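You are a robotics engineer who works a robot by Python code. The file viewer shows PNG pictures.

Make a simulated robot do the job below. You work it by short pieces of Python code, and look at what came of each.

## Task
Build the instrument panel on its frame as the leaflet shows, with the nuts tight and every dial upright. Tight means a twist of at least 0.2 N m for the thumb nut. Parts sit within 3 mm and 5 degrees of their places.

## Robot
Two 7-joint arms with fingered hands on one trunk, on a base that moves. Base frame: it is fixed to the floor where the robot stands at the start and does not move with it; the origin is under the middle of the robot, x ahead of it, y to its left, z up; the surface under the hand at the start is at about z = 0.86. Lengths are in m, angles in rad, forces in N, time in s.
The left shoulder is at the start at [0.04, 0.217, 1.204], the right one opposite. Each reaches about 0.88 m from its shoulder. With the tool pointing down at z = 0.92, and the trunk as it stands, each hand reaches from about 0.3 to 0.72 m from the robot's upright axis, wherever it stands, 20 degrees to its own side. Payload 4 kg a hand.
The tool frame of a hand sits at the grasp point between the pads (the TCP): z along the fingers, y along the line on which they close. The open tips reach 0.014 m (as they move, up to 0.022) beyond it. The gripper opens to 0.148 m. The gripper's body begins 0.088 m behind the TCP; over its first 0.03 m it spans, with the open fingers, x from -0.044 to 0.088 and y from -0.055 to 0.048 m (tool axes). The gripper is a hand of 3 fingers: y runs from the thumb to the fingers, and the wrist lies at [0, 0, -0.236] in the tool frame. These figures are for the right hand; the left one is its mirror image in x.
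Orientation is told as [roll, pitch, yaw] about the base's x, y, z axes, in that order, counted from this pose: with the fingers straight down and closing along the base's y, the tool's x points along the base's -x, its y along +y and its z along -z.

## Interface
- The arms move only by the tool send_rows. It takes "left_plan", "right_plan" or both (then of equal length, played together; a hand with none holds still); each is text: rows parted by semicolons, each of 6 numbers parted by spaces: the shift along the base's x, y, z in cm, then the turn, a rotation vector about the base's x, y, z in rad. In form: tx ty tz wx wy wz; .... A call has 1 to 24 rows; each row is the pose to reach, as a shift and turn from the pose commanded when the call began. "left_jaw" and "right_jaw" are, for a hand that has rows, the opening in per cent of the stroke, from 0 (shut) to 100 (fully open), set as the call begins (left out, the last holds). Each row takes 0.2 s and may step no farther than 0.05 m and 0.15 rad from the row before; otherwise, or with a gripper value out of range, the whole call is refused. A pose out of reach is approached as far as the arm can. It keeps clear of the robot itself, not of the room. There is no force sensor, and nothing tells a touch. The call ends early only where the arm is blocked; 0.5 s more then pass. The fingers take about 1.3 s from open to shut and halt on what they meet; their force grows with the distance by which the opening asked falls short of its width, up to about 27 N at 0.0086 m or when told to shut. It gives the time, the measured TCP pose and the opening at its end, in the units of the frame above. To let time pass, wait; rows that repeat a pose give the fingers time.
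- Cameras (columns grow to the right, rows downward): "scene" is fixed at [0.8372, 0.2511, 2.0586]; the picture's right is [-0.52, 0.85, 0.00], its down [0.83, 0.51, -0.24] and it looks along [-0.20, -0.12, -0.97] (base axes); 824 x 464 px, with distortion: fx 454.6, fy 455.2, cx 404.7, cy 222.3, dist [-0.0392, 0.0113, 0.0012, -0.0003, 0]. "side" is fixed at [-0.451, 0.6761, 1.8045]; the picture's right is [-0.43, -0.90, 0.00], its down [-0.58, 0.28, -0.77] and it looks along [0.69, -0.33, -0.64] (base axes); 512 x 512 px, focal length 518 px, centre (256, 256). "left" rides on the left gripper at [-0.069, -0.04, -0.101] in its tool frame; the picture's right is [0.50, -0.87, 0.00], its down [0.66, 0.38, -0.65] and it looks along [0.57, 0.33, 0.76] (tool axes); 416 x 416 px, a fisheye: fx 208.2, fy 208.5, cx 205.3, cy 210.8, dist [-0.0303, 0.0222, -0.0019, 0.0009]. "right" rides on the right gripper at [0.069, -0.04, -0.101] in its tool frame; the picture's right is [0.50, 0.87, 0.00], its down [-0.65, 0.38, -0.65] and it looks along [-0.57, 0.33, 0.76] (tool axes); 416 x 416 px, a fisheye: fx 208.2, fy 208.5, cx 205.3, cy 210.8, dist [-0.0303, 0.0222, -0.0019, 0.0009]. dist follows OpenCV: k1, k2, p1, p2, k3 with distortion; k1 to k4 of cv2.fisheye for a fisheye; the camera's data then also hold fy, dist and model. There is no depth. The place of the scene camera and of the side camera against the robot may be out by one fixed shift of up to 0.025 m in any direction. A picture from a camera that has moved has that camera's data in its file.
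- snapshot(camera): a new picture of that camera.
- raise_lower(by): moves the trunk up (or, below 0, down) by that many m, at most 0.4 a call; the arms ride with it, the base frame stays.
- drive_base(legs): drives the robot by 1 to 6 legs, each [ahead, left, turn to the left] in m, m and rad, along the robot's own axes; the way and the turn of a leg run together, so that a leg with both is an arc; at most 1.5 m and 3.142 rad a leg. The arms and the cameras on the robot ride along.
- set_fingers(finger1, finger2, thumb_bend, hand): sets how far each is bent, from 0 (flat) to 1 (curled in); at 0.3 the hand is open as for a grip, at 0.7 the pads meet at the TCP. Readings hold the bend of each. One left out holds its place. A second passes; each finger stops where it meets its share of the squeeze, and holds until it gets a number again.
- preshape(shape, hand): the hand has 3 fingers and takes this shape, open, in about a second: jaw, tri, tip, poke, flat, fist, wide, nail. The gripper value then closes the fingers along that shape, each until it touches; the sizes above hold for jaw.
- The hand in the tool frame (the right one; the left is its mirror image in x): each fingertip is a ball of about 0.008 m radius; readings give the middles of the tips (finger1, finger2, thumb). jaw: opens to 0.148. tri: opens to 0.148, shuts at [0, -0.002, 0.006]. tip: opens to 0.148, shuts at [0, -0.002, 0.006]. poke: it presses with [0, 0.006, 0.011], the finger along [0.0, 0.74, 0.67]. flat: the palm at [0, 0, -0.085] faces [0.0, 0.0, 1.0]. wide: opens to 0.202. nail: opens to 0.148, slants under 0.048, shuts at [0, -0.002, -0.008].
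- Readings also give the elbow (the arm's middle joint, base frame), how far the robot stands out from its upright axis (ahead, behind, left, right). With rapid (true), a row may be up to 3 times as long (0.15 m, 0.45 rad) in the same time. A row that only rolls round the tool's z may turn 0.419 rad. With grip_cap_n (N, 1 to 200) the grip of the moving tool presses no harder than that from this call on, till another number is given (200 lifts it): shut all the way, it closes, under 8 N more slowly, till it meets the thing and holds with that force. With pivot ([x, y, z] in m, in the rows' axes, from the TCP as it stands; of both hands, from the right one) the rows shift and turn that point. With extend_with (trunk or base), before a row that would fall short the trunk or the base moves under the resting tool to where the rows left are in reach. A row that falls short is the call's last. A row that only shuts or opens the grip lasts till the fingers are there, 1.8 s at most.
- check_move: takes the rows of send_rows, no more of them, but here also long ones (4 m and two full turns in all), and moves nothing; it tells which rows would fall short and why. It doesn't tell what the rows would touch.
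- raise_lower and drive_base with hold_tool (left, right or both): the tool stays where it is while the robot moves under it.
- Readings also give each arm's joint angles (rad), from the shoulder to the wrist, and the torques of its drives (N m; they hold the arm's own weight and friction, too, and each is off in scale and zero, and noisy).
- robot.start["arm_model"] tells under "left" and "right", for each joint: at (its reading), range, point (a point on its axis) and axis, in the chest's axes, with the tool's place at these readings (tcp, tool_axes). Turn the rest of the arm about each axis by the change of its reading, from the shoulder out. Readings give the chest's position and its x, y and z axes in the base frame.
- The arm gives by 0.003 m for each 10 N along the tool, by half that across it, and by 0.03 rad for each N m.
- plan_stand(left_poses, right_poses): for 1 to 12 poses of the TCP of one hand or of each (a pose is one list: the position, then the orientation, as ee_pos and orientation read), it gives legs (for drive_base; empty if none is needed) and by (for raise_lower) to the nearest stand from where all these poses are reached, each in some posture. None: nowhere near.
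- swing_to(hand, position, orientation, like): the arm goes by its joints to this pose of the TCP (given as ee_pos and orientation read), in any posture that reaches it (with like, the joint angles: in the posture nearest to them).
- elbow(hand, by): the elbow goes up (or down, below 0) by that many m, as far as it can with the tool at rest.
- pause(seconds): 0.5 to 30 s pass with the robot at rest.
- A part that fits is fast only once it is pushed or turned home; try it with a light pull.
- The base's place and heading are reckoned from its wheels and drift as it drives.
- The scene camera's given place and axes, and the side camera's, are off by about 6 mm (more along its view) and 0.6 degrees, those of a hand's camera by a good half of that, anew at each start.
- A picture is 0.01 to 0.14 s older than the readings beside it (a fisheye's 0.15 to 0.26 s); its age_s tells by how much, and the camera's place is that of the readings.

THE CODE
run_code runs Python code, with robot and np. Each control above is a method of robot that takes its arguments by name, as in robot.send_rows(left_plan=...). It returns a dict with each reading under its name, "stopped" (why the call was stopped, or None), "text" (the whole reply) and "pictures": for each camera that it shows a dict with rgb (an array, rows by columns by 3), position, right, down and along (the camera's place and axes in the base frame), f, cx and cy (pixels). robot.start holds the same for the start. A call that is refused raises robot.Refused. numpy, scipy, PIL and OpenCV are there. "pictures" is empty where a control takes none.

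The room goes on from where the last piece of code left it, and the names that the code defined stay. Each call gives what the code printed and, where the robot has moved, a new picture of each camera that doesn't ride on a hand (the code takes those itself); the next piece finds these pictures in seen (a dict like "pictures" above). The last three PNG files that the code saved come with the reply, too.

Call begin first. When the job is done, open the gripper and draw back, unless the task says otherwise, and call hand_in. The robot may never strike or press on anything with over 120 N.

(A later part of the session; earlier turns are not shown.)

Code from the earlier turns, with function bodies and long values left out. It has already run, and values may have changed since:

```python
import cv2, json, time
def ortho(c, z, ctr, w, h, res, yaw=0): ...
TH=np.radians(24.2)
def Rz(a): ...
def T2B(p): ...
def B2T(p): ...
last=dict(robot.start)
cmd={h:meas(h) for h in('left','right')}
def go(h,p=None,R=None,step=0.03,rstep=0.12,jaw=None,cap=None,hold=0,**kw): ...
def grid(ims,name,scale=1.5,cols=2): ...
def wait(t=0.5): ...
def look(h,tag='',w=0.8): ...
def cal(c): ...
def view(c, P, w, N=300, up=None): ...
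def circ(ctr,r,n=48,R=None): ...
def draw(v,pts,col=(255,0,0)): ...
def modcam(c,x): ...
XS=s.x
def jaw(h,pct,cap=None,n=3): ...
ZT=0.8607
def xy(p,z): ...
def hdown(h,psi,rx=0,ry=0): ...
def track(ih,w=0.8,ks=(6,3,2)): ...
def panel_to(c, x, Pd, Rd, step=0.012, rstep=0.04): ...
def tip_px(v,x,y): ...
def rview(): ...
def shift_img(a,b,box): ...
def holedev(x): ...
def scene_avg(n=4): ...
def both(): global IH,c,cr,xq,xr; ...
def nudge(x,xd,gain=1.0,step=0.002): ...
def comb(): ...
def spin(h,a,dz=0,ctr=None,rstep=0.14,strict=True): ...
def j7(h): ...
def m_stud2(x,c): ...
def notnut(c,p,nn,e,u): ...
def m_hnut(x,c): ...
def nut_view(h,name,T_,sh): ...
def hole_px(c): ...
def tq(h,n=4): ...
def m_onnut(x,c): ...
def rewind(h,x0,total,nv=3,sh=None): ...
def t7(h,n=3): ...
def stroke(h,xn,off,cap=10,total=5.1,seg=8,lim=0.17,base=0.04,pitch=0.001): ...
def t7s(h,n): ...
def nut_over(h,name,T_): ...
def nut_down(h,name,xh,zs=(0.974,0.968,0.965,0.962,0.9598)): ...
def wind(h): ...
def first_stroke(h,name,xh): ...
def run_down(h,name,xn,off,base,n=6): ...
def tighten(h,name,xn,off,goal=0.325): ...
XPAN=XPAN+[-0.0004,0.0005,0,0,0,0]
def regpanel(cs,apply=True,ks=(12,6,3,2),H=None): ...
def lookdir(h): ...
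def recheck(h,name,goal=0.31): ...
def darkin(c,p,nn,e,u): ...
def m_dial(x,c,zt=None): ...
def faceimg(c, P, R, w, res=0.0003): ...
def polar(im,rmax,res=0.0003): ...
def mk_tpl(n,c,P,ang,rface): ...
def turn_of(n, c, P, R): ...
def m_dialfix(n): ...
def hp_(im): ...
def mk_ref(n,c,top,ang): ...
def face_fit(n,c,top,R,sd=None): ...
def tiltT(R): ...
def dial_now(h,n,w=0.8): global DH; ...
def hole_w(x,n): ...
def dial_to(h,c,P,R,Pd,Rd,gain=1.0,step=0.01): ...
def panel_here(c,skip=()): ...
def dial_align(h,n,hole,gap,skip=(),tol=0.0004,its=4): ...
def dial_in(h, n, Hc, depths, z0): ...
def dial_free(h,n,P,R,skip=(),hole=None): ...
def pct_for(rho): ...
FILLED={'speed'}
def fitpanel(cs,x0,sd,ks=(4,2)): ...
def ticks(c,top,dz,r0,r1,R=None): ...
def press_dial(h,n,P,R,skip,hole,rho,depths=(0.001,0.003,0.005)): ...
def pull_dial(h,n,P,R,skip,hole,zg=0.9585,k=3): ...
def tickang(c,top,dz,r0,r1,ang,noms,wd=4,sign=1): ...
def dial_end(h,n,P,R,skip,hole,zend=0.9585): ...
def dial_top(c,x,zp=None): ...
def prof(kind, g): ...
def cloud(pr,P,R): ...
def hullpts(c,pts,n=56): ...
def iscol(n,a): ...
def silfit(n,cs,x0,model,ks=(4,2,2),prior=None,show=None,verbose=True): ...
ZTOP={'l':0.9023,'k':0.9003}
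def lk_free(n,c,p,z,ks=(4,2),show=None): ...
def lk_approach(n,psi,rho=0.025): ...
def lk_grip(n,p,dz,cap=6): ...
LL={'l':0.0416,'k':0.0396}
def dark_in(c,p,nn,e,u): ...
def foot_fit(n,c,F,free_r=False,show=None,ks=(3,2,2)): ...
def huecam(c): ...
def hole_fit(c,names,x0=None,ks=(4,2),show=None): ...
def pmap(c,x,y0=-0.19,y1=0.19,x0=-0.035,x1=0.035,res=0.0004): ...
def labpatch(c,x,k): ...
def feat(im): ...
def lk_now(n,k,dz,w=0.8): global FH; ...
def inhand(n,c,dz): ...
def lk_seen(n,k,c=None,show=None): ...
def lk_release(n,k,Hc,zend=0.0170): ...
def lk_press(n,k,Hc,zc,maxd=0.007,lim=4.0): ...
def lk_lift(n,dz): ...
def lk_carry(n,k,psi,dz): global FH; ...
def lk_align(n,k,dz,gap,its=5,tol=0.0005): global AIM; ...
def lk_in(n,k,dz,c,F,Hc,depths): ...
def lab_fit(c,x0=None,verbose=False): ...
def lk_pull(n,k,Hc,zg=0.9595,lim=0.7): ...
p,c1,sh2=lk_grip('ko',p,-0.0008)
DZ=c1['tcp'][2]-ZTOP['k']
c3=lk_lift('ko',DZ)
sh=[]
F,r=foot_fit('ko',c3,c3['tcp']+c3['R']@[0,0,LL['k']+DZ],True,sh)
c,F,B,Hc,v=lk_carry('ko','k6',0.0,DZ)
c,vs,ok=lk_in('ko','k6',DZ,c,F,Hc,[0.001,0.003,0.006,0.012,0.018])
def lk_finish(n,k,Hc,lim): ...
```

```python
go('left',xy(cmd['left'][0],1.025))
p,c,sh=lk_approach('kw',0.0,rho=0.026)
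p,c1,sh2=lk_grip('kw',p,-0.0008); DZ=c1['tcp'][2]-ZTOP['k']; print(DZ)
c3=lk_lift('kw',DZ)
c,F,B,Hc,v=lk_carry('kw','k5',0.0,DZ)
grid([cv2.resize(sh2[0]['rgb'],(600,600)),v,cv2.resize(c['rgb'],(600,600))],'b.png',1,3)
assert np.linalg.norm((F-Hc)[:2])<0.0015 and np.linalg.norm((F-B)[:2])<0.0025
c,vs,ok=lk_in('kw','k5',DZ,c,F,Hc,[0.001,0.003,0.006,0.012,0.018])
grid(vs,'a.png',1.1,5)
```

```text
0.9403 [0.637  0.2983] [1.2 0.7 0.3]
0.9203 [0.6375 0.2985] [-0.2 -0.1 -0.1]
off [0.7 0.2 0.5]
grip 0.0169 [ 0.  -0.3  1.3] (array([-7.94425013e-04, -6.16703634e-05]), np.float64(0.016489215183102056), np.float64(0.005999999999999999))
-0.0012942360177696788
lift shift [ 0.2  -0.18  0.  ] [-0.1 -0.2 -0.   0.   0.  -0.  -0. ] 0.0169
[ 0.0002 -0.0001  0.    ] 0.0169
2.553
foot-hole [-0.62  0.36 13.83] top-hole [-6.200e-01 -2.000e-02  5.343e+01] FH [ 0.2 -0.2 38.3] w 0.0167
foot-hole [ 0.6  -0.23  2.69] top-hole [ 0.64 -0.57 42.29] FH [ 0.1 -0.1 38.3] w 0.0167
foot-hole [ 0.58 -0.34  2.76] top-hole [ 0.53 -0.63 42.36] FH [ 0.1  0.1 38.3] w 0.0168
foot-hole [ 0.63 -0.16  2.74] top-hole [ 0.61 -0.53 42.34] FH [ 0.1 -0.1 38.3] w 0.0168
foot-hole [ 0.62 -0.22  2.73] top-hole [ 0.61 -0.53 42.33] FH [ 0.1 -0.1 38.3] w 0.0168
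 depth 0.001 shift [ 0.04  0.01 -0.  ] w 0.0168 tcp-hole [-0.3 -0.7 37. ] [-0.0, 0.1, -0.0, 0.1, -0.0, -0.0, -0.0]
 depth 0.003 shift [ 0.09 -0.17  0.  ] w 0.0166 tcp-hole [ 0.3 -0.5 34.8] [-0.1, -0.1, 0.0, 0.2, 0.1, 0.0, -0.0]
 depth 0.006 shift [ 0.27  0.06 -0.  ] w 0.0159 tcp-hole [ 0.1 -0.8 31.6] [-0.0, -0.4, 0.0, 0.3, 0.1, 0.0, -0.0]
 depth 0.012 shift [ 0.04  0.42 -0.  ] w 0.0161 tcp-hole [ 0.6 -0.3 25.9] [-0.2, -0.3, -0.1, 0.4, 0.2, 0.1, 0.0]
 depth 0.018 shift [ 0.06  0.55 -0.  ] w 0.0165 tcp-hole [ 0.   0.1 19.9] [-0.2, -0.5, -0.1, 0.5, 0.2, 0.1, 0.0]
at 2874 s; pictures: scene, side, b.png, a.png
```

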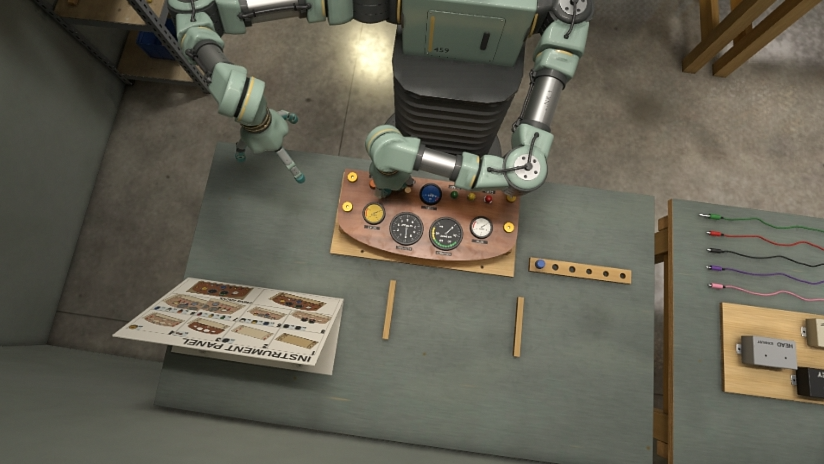

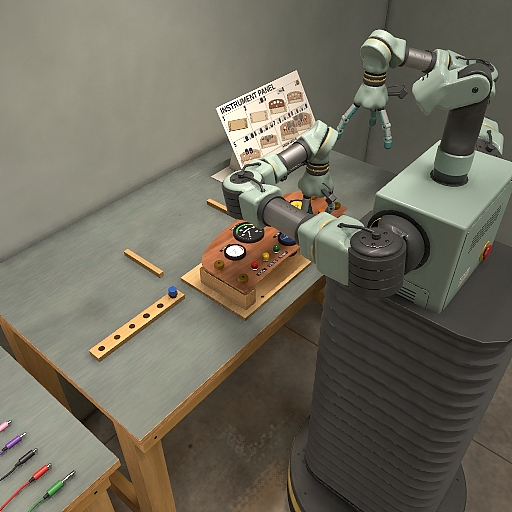

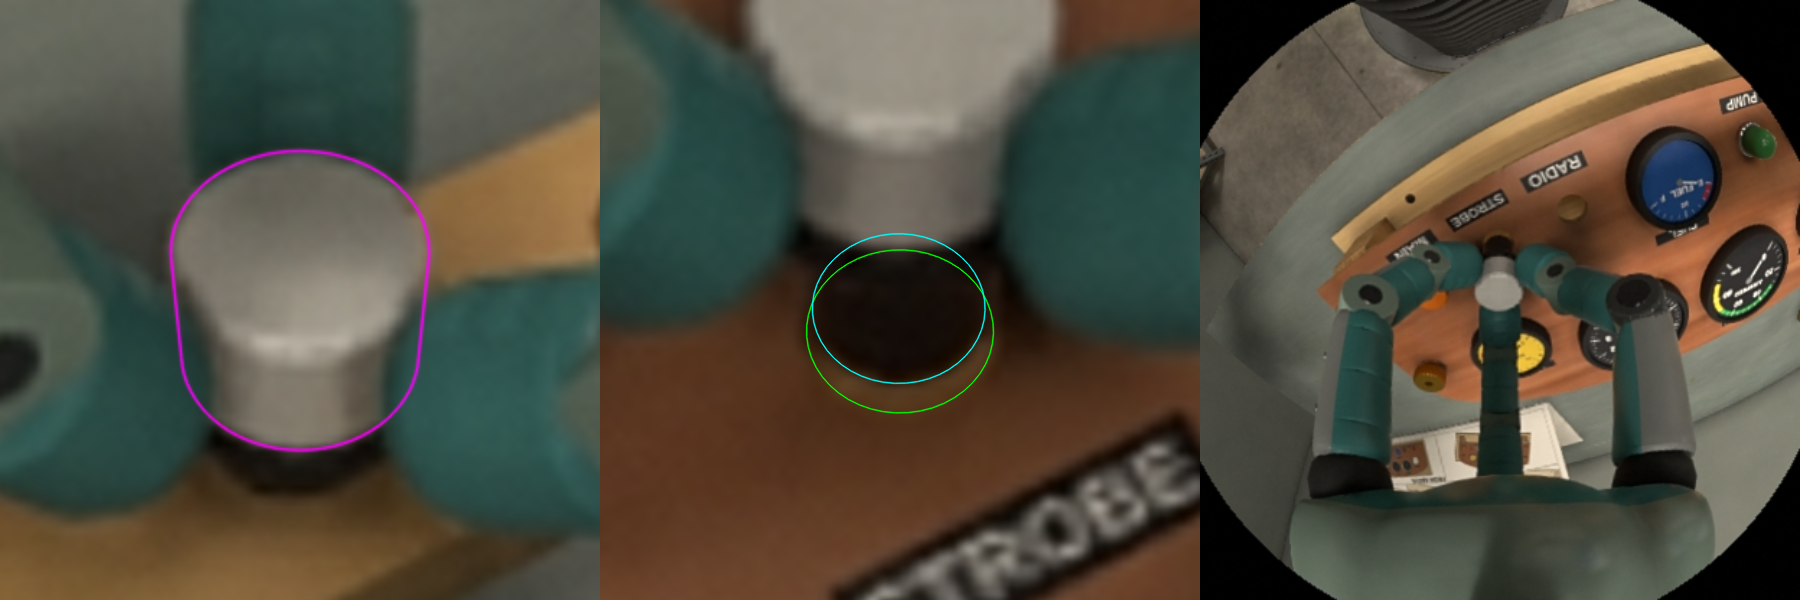

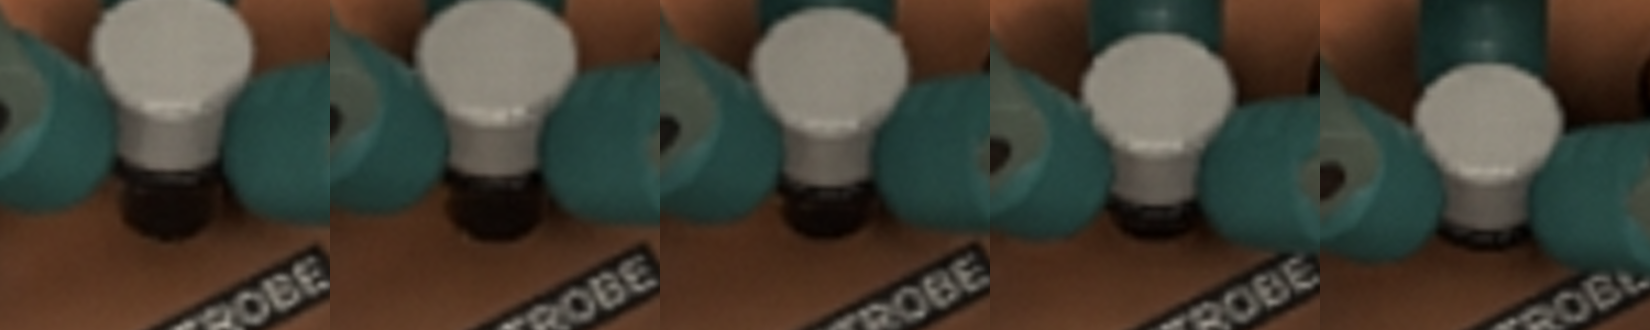

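```python
def lk_finish(n,k,Hc,lim):
    c,Hc,z,sh=lk_release(n,k,Hc,0.0175); assert z<0.0205
    c,Hc,z=lk_press(n,k,Hc,0.9425+0.017+0.0150,lim=lim,maxd=0.007)
    c,Hc,z,sh=lk_pull(n,k,Hc,zg=0.9598,lim=1.1)
    c,Hc,z=lk_press(n,k,Hc,0.9425+0.017+0.0150,lim=lim*0.9,maxd=0.007); FILLED.add(k)
    grid([cv2.resize(sh[0]['rgb'],(600,600)),cv2.resize(c['rgb'],(600,600))],'a.png',1,2)
lk_finish('kw','k5',Hc,4.0)
```

```text
kw top over panel 17.0 mm, aside -0.4 mm
 press -0.001 [0.9 0.6 0.3] 0.0027 [-0.2 -0.3 -0.1 -0.   0.   0.   0. ]
 press 0.001 [0.7 0.1 0.6] 0.0034 [-1.2 -0.8 -0.8  0.3  0.3  0.1  0. ]
 press 0.003 [-0.4 -0.4  1.6] 0.0028 [-2.9 -0.1 -2.4 -0.2  0.1  0.1 -0. ]
 press 0.005 [-0.3 -0.7  3.3] 0.003 [-4.2  0.4 -3.6 -0.4  0.2  0.2 -0. ]
kw top over panel 17.3 mm, aside 0.3 mm
kw top over panel 17.9 mm, aside 0.0 mm
 gripped [-0.4 -0.2 -0.   0.2  0.2  0.1 -0. ]
kw top over panel 17.8 mm, aside -0.0 mm
 pull 0.9603 0.0161 [ 0.3 -0.5  0.4  0.1  0.1 -0.  -0. ]
kw top over panel 18.0 mm, aside 0.1 mm
 pull 0.9601 0.0158 [ 1.1  0.7  0.8  0.1  0.1  0.2 -0. ]
kw top over panel 17.4 mm, aside 0.2 mm
held True
 press -0.001 [-0.2  0.7 -0.6] 0.0019 [-0.1  0.4 -0.1  0.1  0.  -0.  -0. ]
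 press 0.001 [-0.6  1.5  0.6] 0.0022 [-1.1  1.  -1.1 -0.1 -0.   0.1  0. ]
 press 0.003 [-0.7  1.2  2.6] 0.002 [-3.   1.3 -2.7 -0.4  0.   0.2 -0. ]
 press 0.005 [ 0.8 -0.8  5.8] 0.0027 [-3.9  0.9 -3.7 -0.5 -0.1 -0.1  0. ]
kw top over panel 17.1 mm, aside 0.2 mm
at 2929 s; pictures: scene, side, a.png
```

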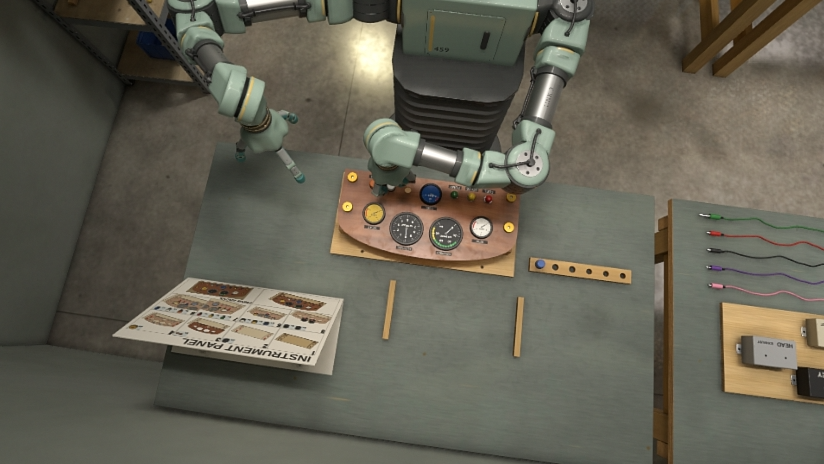

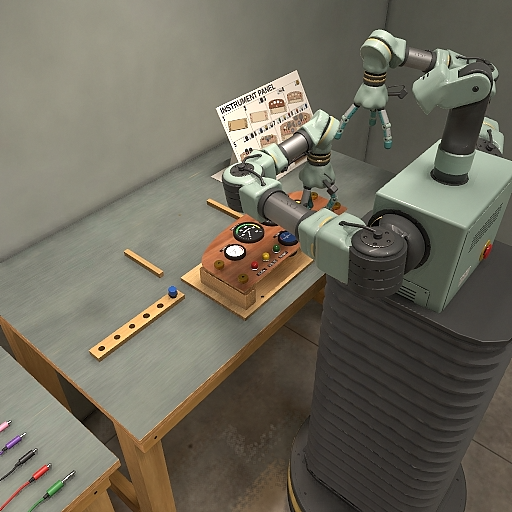

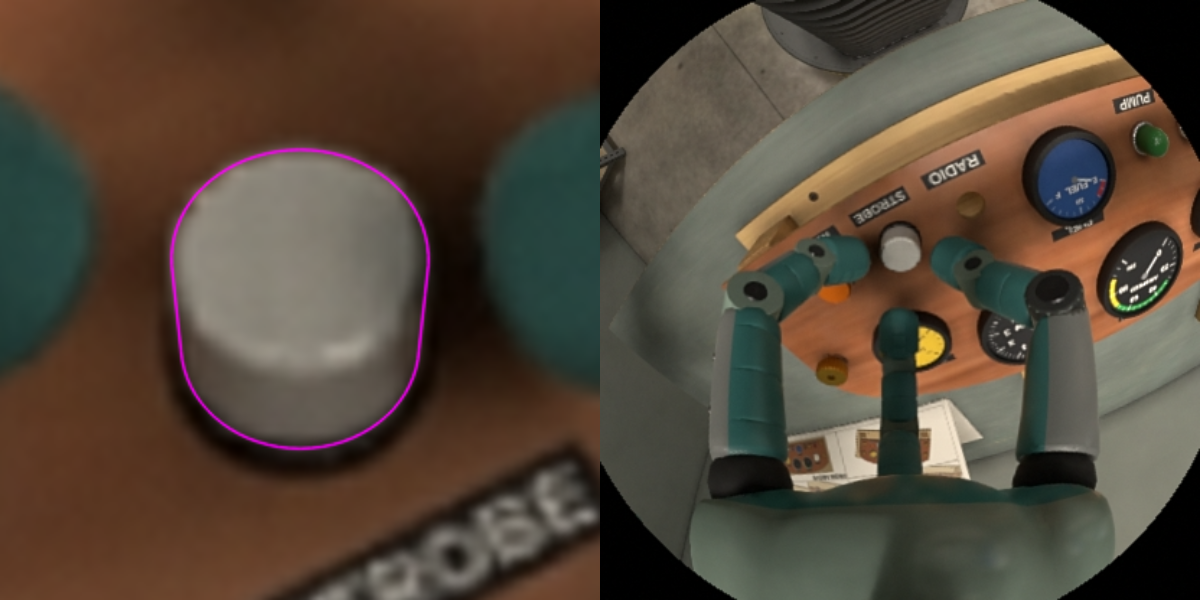

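```python
go('left',xy(cmd['left'][0],1.025))
p,c,sh=lk_approach('kb',0.0,rho=0.026)
p,c1,sh2=lk_grip('kb',p,-0.0008); DZ=c1['tcp'][2]-ZTOP['k']; print(DZ)
c3=lk_lift('kb',DZ)
c,F,B,Hc,v=lk_carry('kb','k4',np.radians(-37),DZ); lab_fit(c,verbose=True)
grid([cv2.resize(sh2[0]['rgb'],(600,600)),v,cv2.resize(c['rgb'],(600,600))],'b.png',1,3)
```

```text
0.9403 [0.6375 0.2094] [ 0.2 -2.   0.3]
0.9203 [0.6373 0.2086] [-0.   0.6 -0.1]
off [ 0.4  0.5 -0. ]
grip 0.0187 [ 0.6 -0.   0.8] (array([0.0008    , 0.00066371]), np.float64(0.01625286499476382), np.float64(0.006033333333333332))
-0.0007513604634195037
lift shift [-0.05 -0.11  0.  ] [ 0.1  0.1 -0.  -0.   0.   0.   0. ] 0.0187
[ 0.0001 -0.0001  0.    ] 0.0183
1.979
foot-hole [ 1.49 -0.16 13.44] top-hole [ 1.27  0.17 53.04] FH [ 0.9  0.6 38.8] w 0.0187
foot-hole [-0.64 -0.77  2.26] top-hole [-1.34 -0.16 41.86] FH [ 1.2  0.2 38.8] w 0.0187
foot-hole [-0.65 -0.76  2.36] top-hole [-1.2  -0.07 41.95] FH [ 1.1  0.3 38.8] w 0.0187
foot-hole [ 0.28 -1.01  2.8 ] top-hole [-0.22 -0.12 42.39] FH [ 1.   0.5 38.8] w 0.0187
foot-hole [-0.51 -0.33  3.35] top-hole [-1.16  0.23 42.95] FH [ 1.1  0.3 38.8] w 0.0187
{'k4': 0.96} [ 0.3  0.5  0.   0.1 -0.1 -0.1]
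at 2962 s; pictures: scene, side, b.png
```

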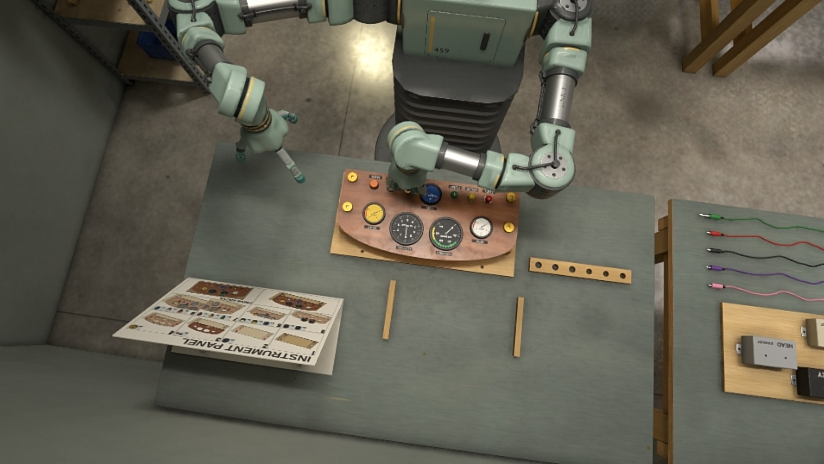

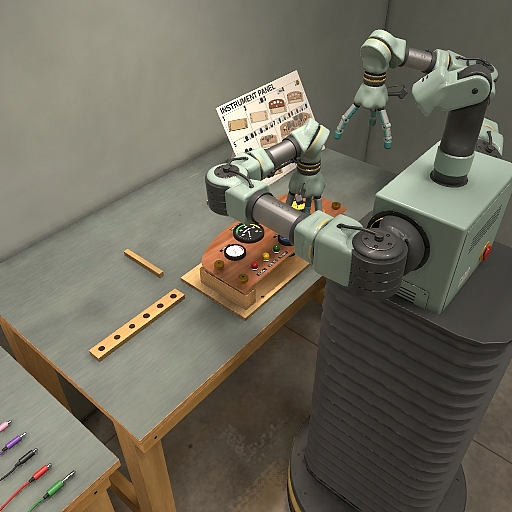

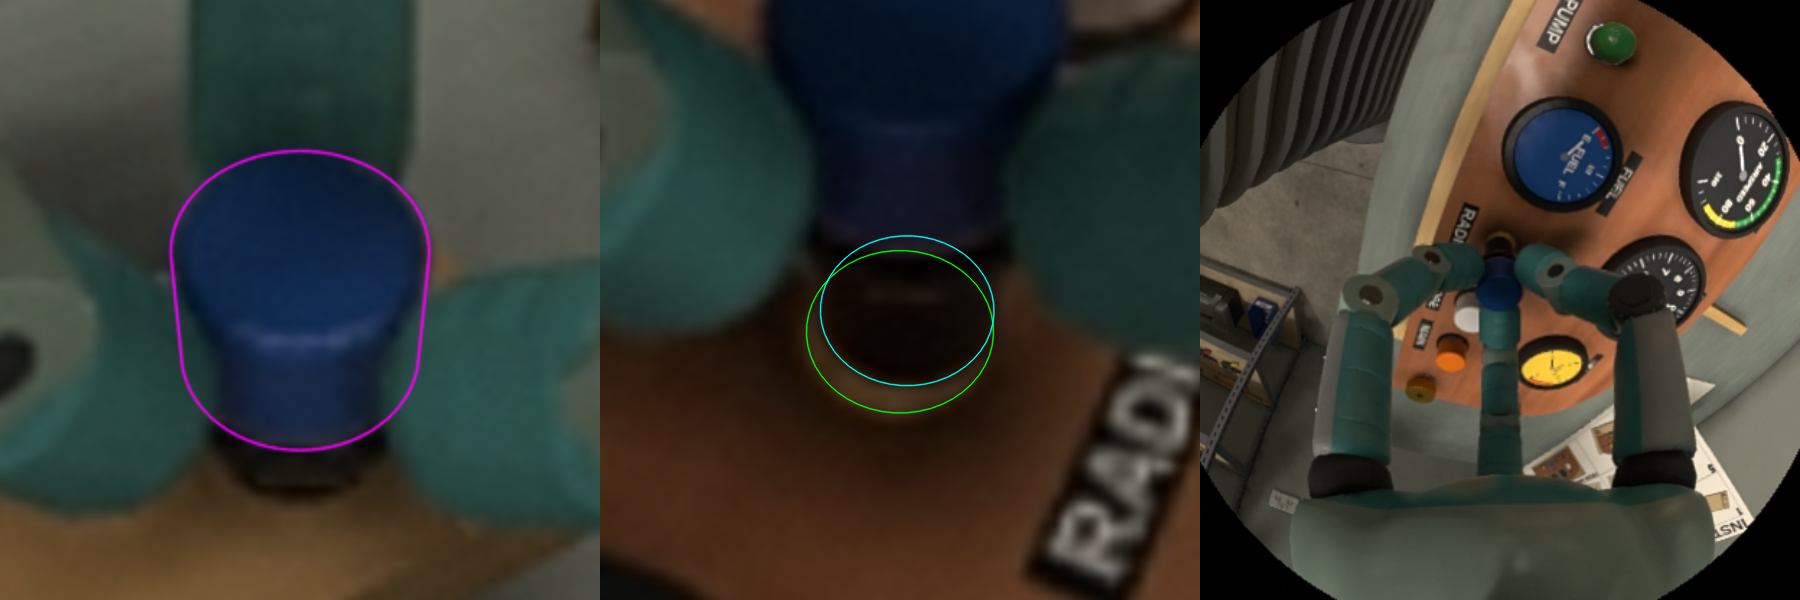

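```python
AIM=AIM+T2B([0.0001,0.0002,0])
c,vs,ok=lk_in('kb','k4',DZ,c,F,Hc,[0.001,0.003,0.006,0.012,0.018])
grid(vs,'a.png',1.1,5); grid([c],'b.png',1.6,1)
```

```text
depth 0.001 shift [-0.83 -0.04 -0.  ] w 0.0183 tcp-hole [-1.4  0.3 38. ] [0.2, 0.3, -0.1, -0.0, 0.0, -0.0, 0.0]
 depth 0.003 shift [-1.02 -0.63 -0.  ] w 0.0162 tcp-hole [-1.2  0.7 36.3] [-0.2, 0.5, -0.3, 0.1, 0.1, 0.1, 0.0]
 depth 0.006 shift [0.44 0.04 0.  ] w 0.0162 tcp-hole [-0.7  0.6 34. ] [-1.7, 1.1, -2.1, 0.2, 0.3, 0.6, 0.0]
 depth 0.012 shift [-0.42  0.33 -0.  ] w 0.0162 tcp-hole [-0.9  0.3 27.4] [-0.8, 0.8, -1.2, 0.5, 0.4, 0.6, 0.0]
 depth 0.018 shift [0.31 0.09 0.  ] w 0.0161 tcp-hole [-1.1  1.  20.8] [-0.6, 0.5, -1.1, 0.4, 0.4, 0.6, 0.0]
at 2977 s; pictures: scene, side, a.png, b.png
```

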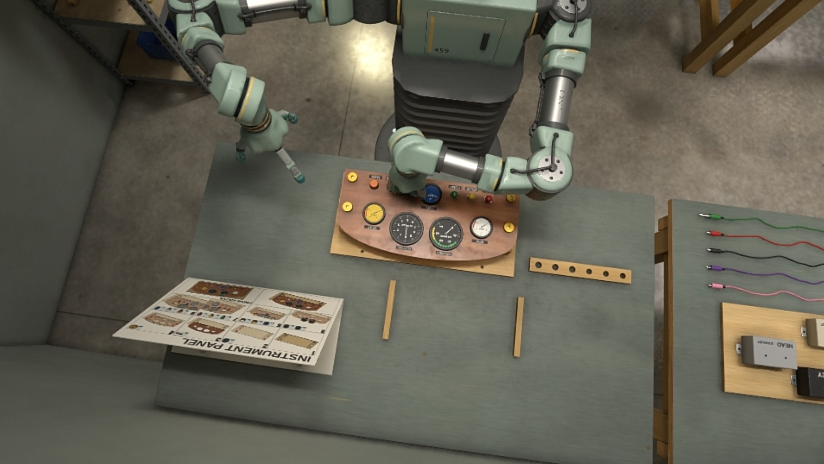

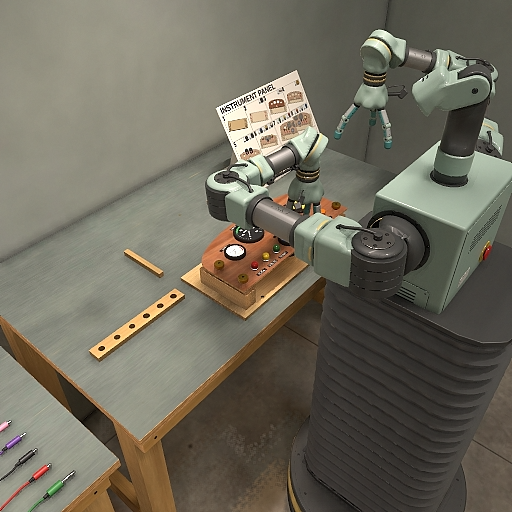

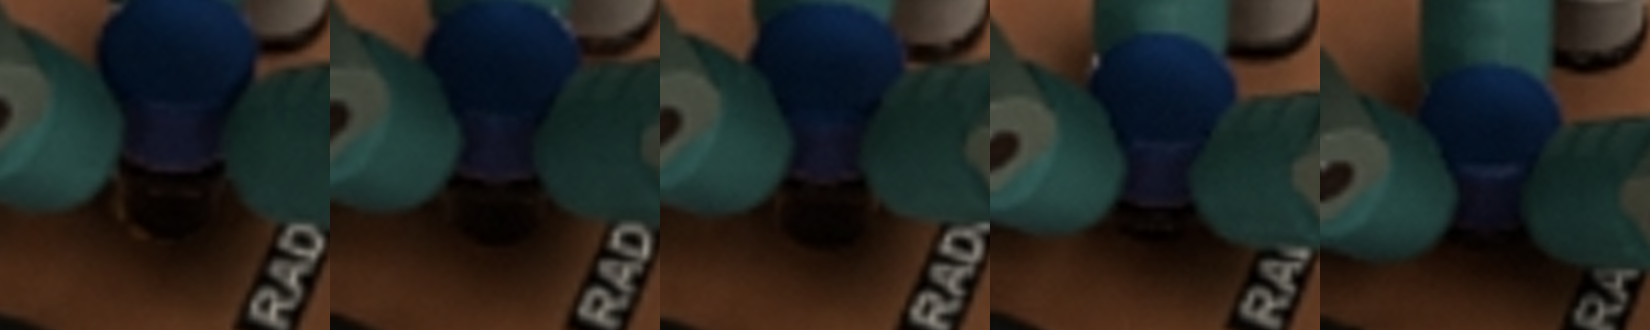

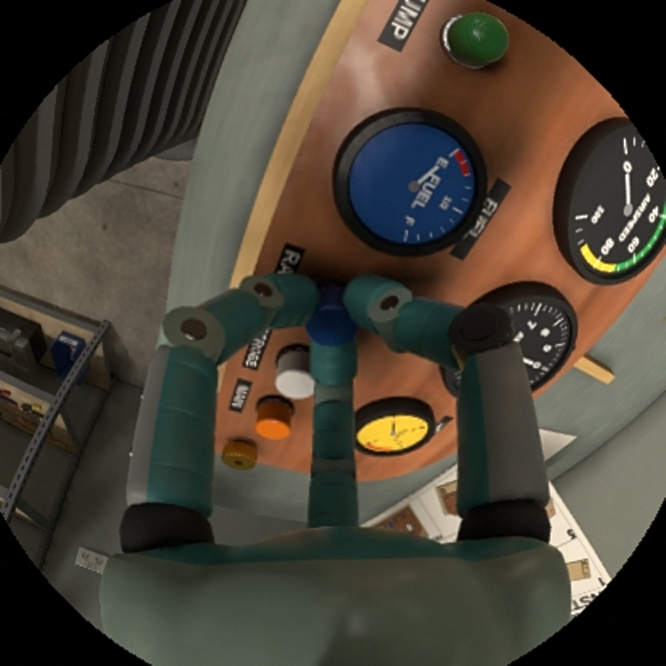

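```python
_pf=pct_for
pct_for=lambda r:_pf(min(r,0.0228))
try:
    go('left',cmd['left'][0]+T2B([0.0005,-0.0003,0]),step=0.001)
    lk_finish('kb','k4',Hc,3.9)
finally:
    pct_for=_pf
```

```text
kb top over panel 16.0 mm, aside 0.7 mm
 press -0.001 [ 0.8  0.4 -1.1] 0.0033 [-0.1 -0.1 -0.  -0.1  0.   0.   0. ]
 press 0.001 [-0.8 -0.7  0.7] 0.0035 [-1.7  0.1 -1.3 -0.3 -0.2 -0.1 -0. ]
 press 0.003 [-0.6 -0.6  2.7] 0.0033 [-2.8  0.6 -2.4  0.1  0.   0.2  0. ]
 press 0.005 [-0.2 -0.6  4.1] 0.003 [-3.6 -0.5 -3.2 -0.7 -0.4 -0.4  0. ]
 press 0.007 [ 0.2 -0.5  6.2] 0.0031 [-5.9 -1.2 -4.4 -0.7 -0.2 -0.5 -0. ]
kb top over panel 17.2 mm, aside 0.4 mm
kb top over panel 17.5 mm, aside 0.7 mm
 gripped [ 0.1 -0.3  0.2  0.1  0.1  0.1  0. ]
kb top over panel 17.5 mm, aside 0.7 mm
 pull 0.9599 0.0166 [ 0.2 -0.2  0.2  0.2  0.1  0.  -0. ]
kb top over panel 17.5 mm, aside 0.6 mm
 pull 0.9602 0.0166 [ 0.4 -0.5  0.6  0.  -0.  -0.1 -0. ]
kb top over panel 17.6 mm, aside 0.7 mm
 pull 0.9611 0.0167 [ 0.7 -1.3  1.1  0.5  0.3  0.   0. ]
kb top over panel 17.5 mm, aside 0.8 mm
 pull 0.9616 0.017 [ 1.   0.2  1.2  0.4  0.2  0.2 -0. ]
kb top over panel 16.9 mm, aside 0.4 mm
held True
 press -0.001 [-0.1  1.1 -0.1] 0.0023 [ 0.   0.1 -0.  -0.1  0.   0.   0. ]
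 press 0.001 [0.7 0.6 0.3] 0.0029 [-1.2 -0.5 -0.9  0.2  0.2  0.1  0. ]
 press 0.003 [-0.6  0.7  2.9] 0.0025 [-2.2 -0.4 -1.8 -0.2 -0.1 -0.2 -0. ]
 press 0.005 [0.4 0.6 4.4] 0.003 [-4.7 -0.  -3.5  0.1  0.  -0.2  0. ]
kb top over panel 16.9 mm, aside 0.4 mm
at 3036 s; pictures: scene, side, a.png
```

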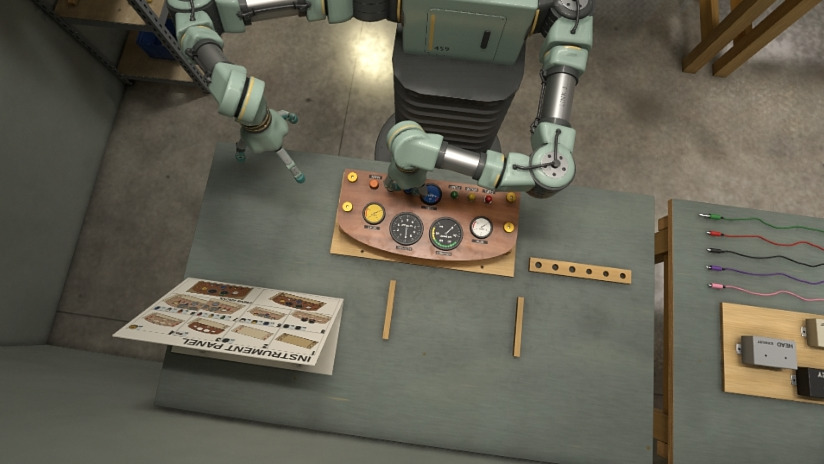

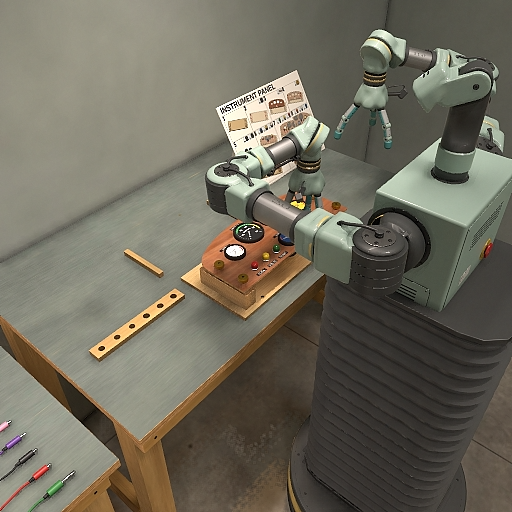

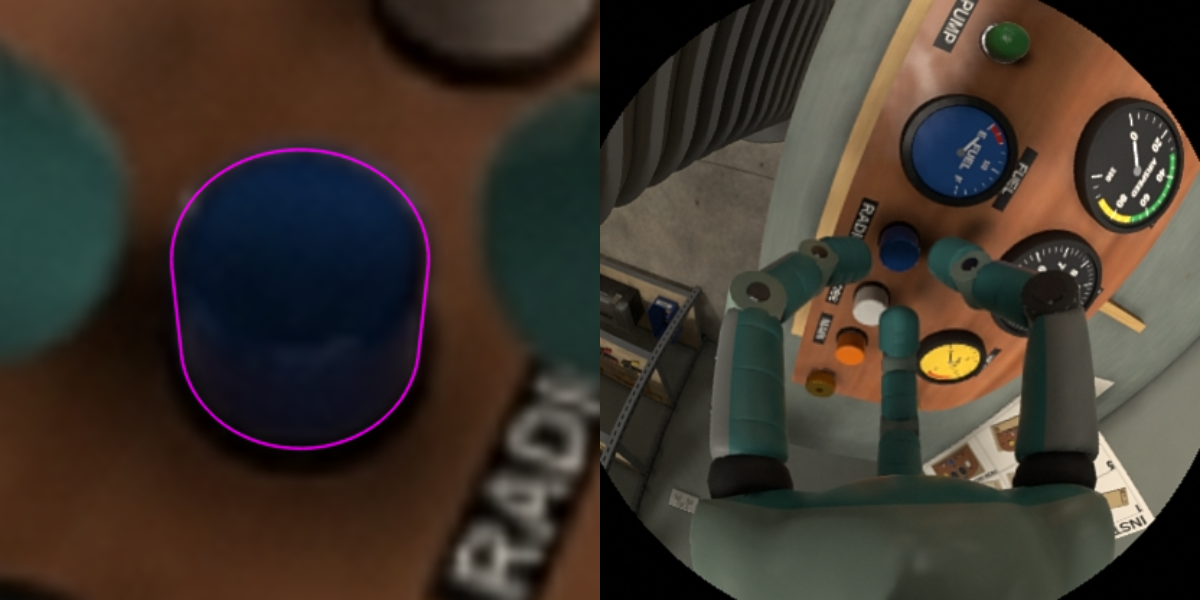

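```python
go('left',xy(cmd['left'][0],1.08),cap=200); jaw('left',100)
FC=[]
for (px,py,pz),psi in [((0.58,-0.10,1.10),0.2),((0.575,0.02,1.03),0.2),((0.575,-0.2,1.03),0.1),((0.56,-0.10,1.03),0.2)]:
    go('left',T2B([px,py,pz]),hdown('left',psi)); FC.append(cal(look('left')))
for c in FC[1:]:
    x=lab_fit(c)
    for n in ['rpm','speed','fuel','alt','heat']:
        Hc,HR=hole_w(x,n)
        if np.linalg.norm((Hc-c['tcp'])[:2])>0.085: continue
        P,R,q=face_fit(n,c,Hc+[0,0,0.009],HR); print(n,(B2T(P-Hc)*1e3).round(1),tiltT(Rz(TH)@HR.T@R),round(q,2))
SCs=[]
go('left',T2B([0.54,-0.10,1.07]),hdown('left',np.radians(-150)))
for y in (-0.2,0.005):
    Rt=hdown('left',np.radians(-150),0,0.45)
    go('left',T2B([0.53,y,1.06]),Rt); go('left',T2B([0.53,y,1.015]),step=0.015); SCs.append(cal(look('left'))); go('left',T2B([0.53,y,1.06]))
go('left',T2B([0.55,0.2,1.12]),hdown('left',-1.0))
grid([ortho(FC[0],0.951,T2B([0.56,-0.0984,0]),0.48,0.22,0.0003,TH)],'a.png',1,1)
grid([view(SCs[0],hole_w(XPAN,'k5')[0]+[0,0,0.008],0.15,800)['rgb'][200:600],view(SCs[1],hole_w(XPAN,'k2')[0]+[0,0,0.008],0.15,800)['rgb'][200:600]],'b.png',1,2)
```

```text
rpm [ 0. -0.  9.] [ 0.93 -0.68  0.65] 0.95
speed [ 0.2 -0.5  8.6] [ 0.03 -0.14  0.36] 0.89
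alt [0.4 0.1 8.6] [0.74 0.41 0.37] 0.92
heat [ 0.1 -0.1  8.2] [ 0.2  -0.86 -0.46] 0.85
speed [0.3 0.3 8.6] [ 0.11 -0.26  0.65] 0.92
fuel [ 0.7 -0.4  3.5] [-10.17   7.67   0.89] 0.9
alt [0.6 0.1 8.7] [0.21 0.41 0.43] 0.88
at 3069 s; pictures: scene, side, a.png, b.png
```

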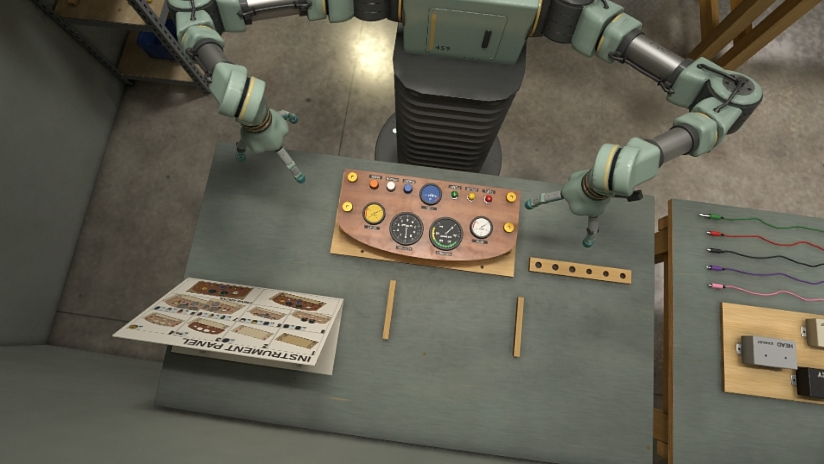

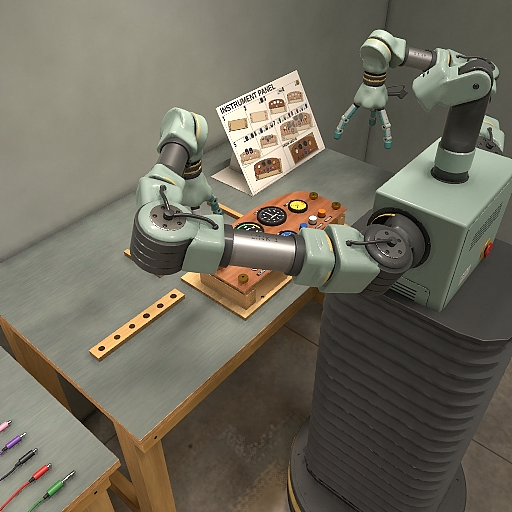

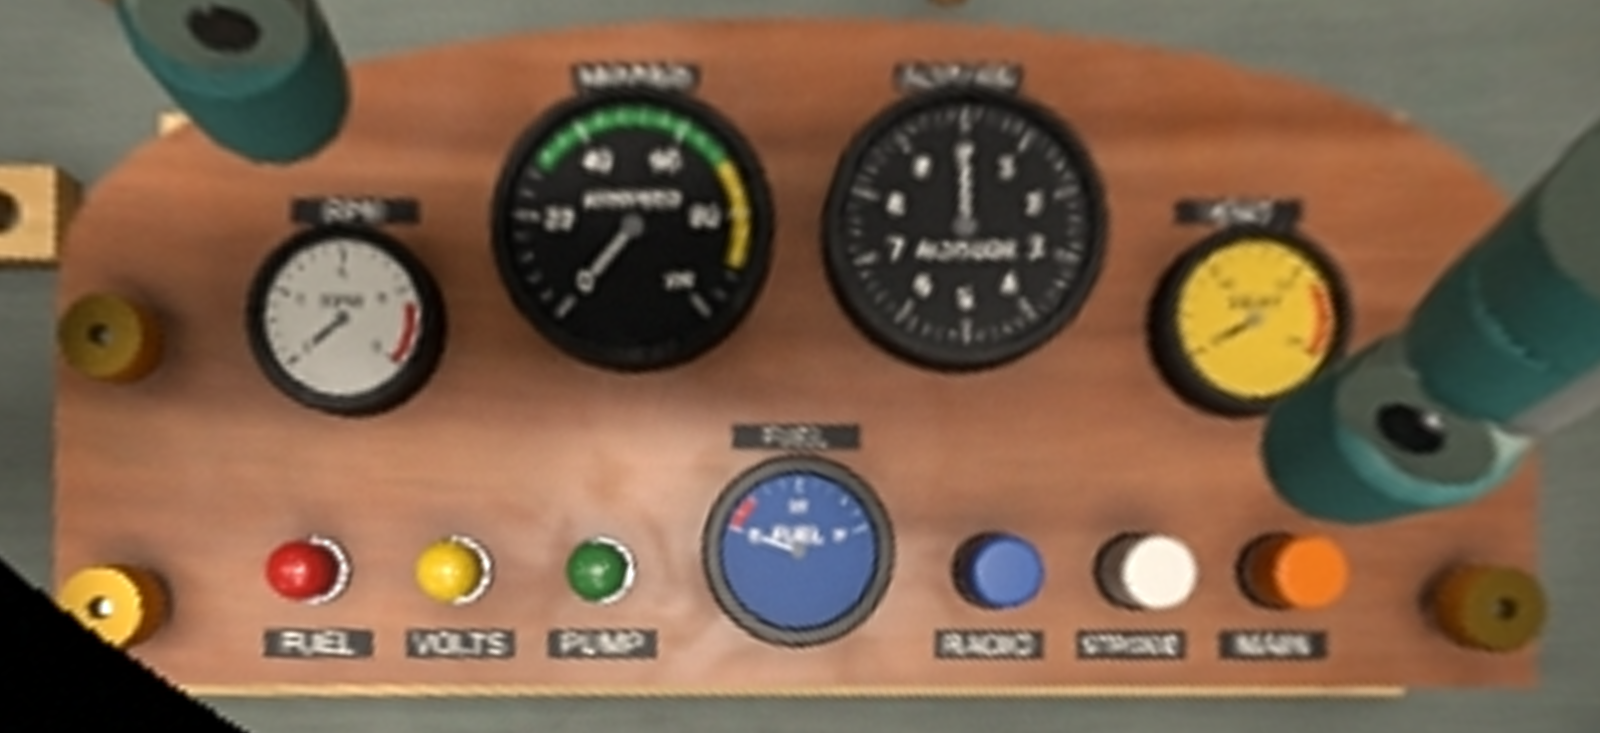

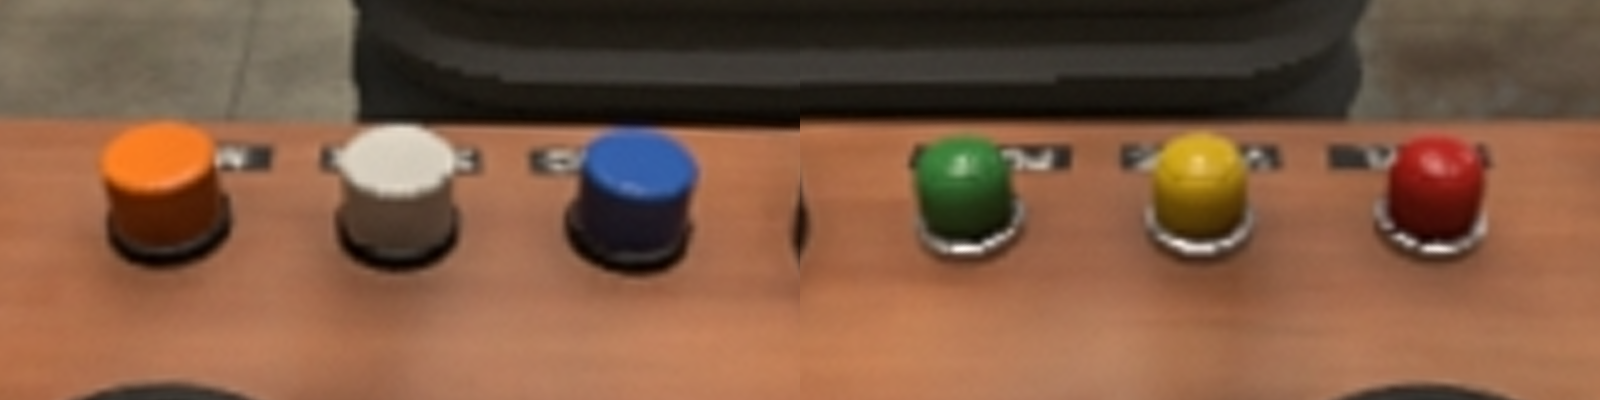

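```python
go('left',T2B([0.53,-0.0984,1.08]),hdown('left',np.radians(-150))); go('left',T2B([0.504,-0.0984,1.01]),step=0.015); cF=cal(look('left'))
go('left',T2B([0.504,-0.0984,1.03]),hdown('left',np.radians(-60))); cF2=cal(look('left'))
vs=[]
for c in [cF,cF2,FC[1],FC[2]]:
    x=lab_fit(c); Hc,HR=hole_w(x,'fuel'); P,R,q=face_fit('fuel',c,Hc+[0,0,0.009],HR); print((B2T(P-Hc)*1e3).round(1),tiltT(Rz(TH)@HR.T@R),round(q,2))
    v=view(c,Hc+[0,0,0.005],0.085,450); draw(v,circ(Hc+[0,0,0.009],0.029)); draw(v,circ(Hc,0.029),(0,255,255)); vs.append(v)
grid(vs,'a.png',1,4)
go('left',xy(cmd['left'][0],1.13)); go('left',T2B([0.44,0.27,1.15]),hdown('left',-0.3),jaw=100); go('right',T2B([0.44,-0.44,1.15]),hdown('right',0.3),jaw=100)
wait(2); sc=scene_avg()
s0=modcam(robot.start['pictures']['scene'],XS)
grid([ortho(s0,ZT+0.01,T2B([0.75,-0.1,0]),1.4,0.8,0.0016,TH),ortho(sc,ZT+0.01,T2B([0.75,-0.1,0]),1.4,0.8,0.0016,TH)],'b.png',1,2)
print(last['left_width'],last['right_width'])
```

```text
no label in view
[-2.3  1.   5.3] [0.04 0.35 0.43] 0.87
[ 0.1 -0.5  7.5] [-0.56  0.09  0.64] 0.89
[-1.  -9.8 -2.7] [-3.58  1.89  3.93] 0.28
[0.5 2.1 3.6] [-0.5  -1.28 -0.15] 0.88
0.1472 0.1466
at 3088 s; pictures: scene, side, a.png, b.png
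```

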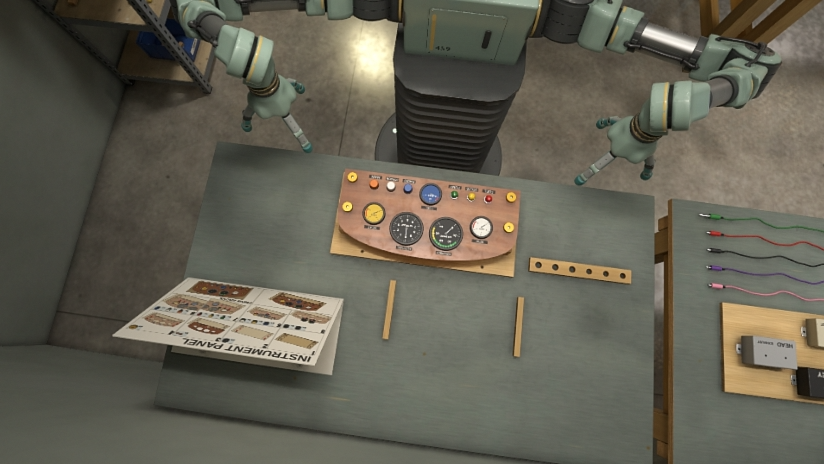

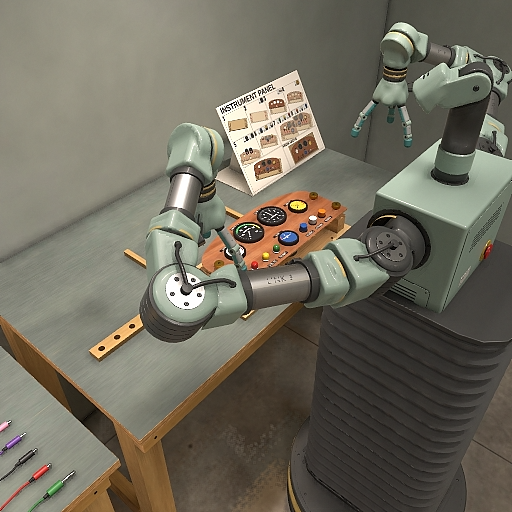

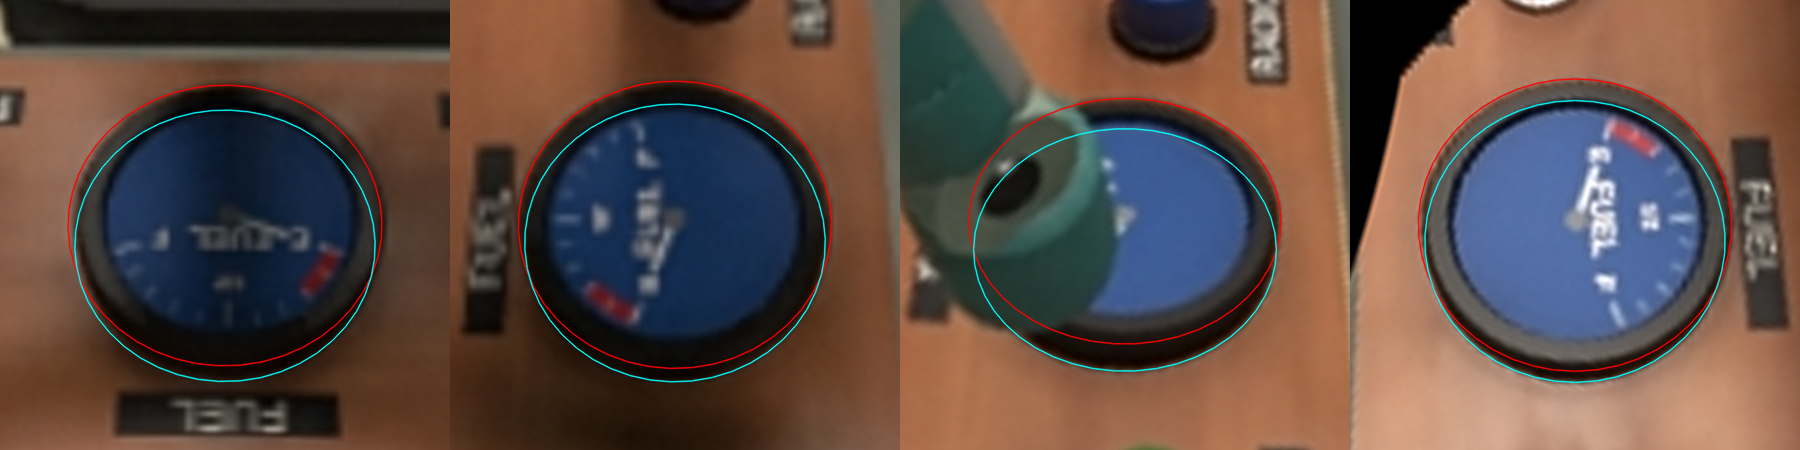

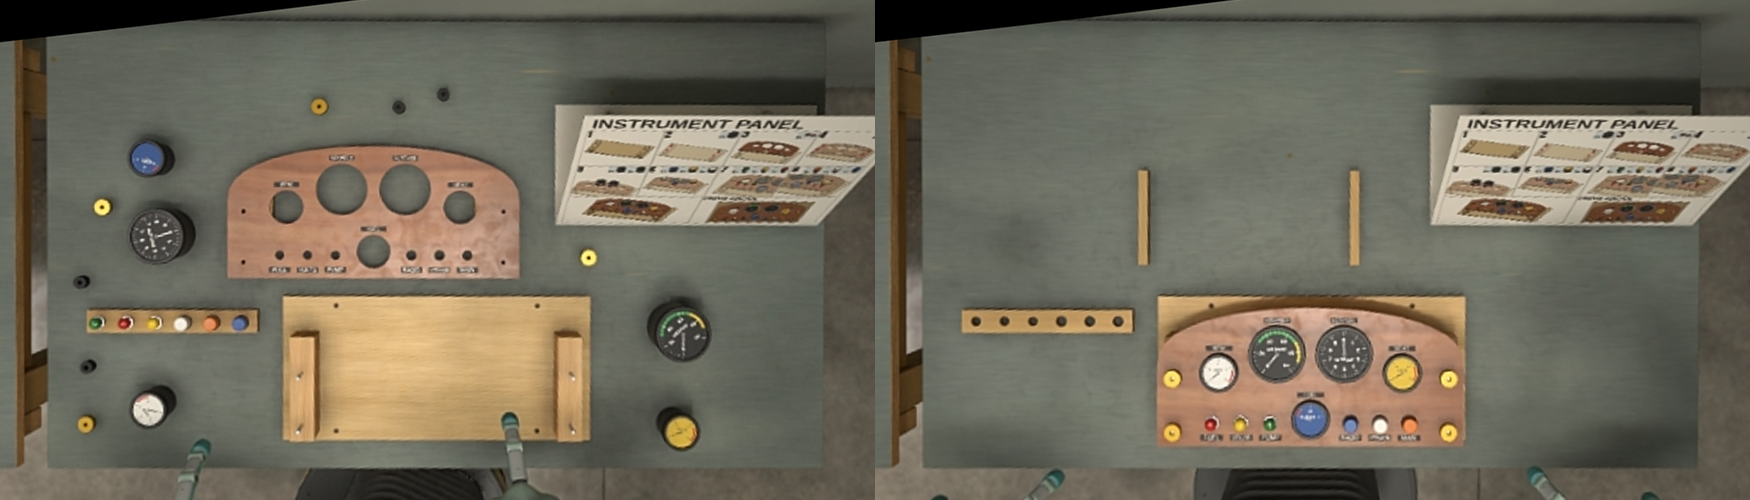

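Request:
hand_in()

```text
Handed in.
```

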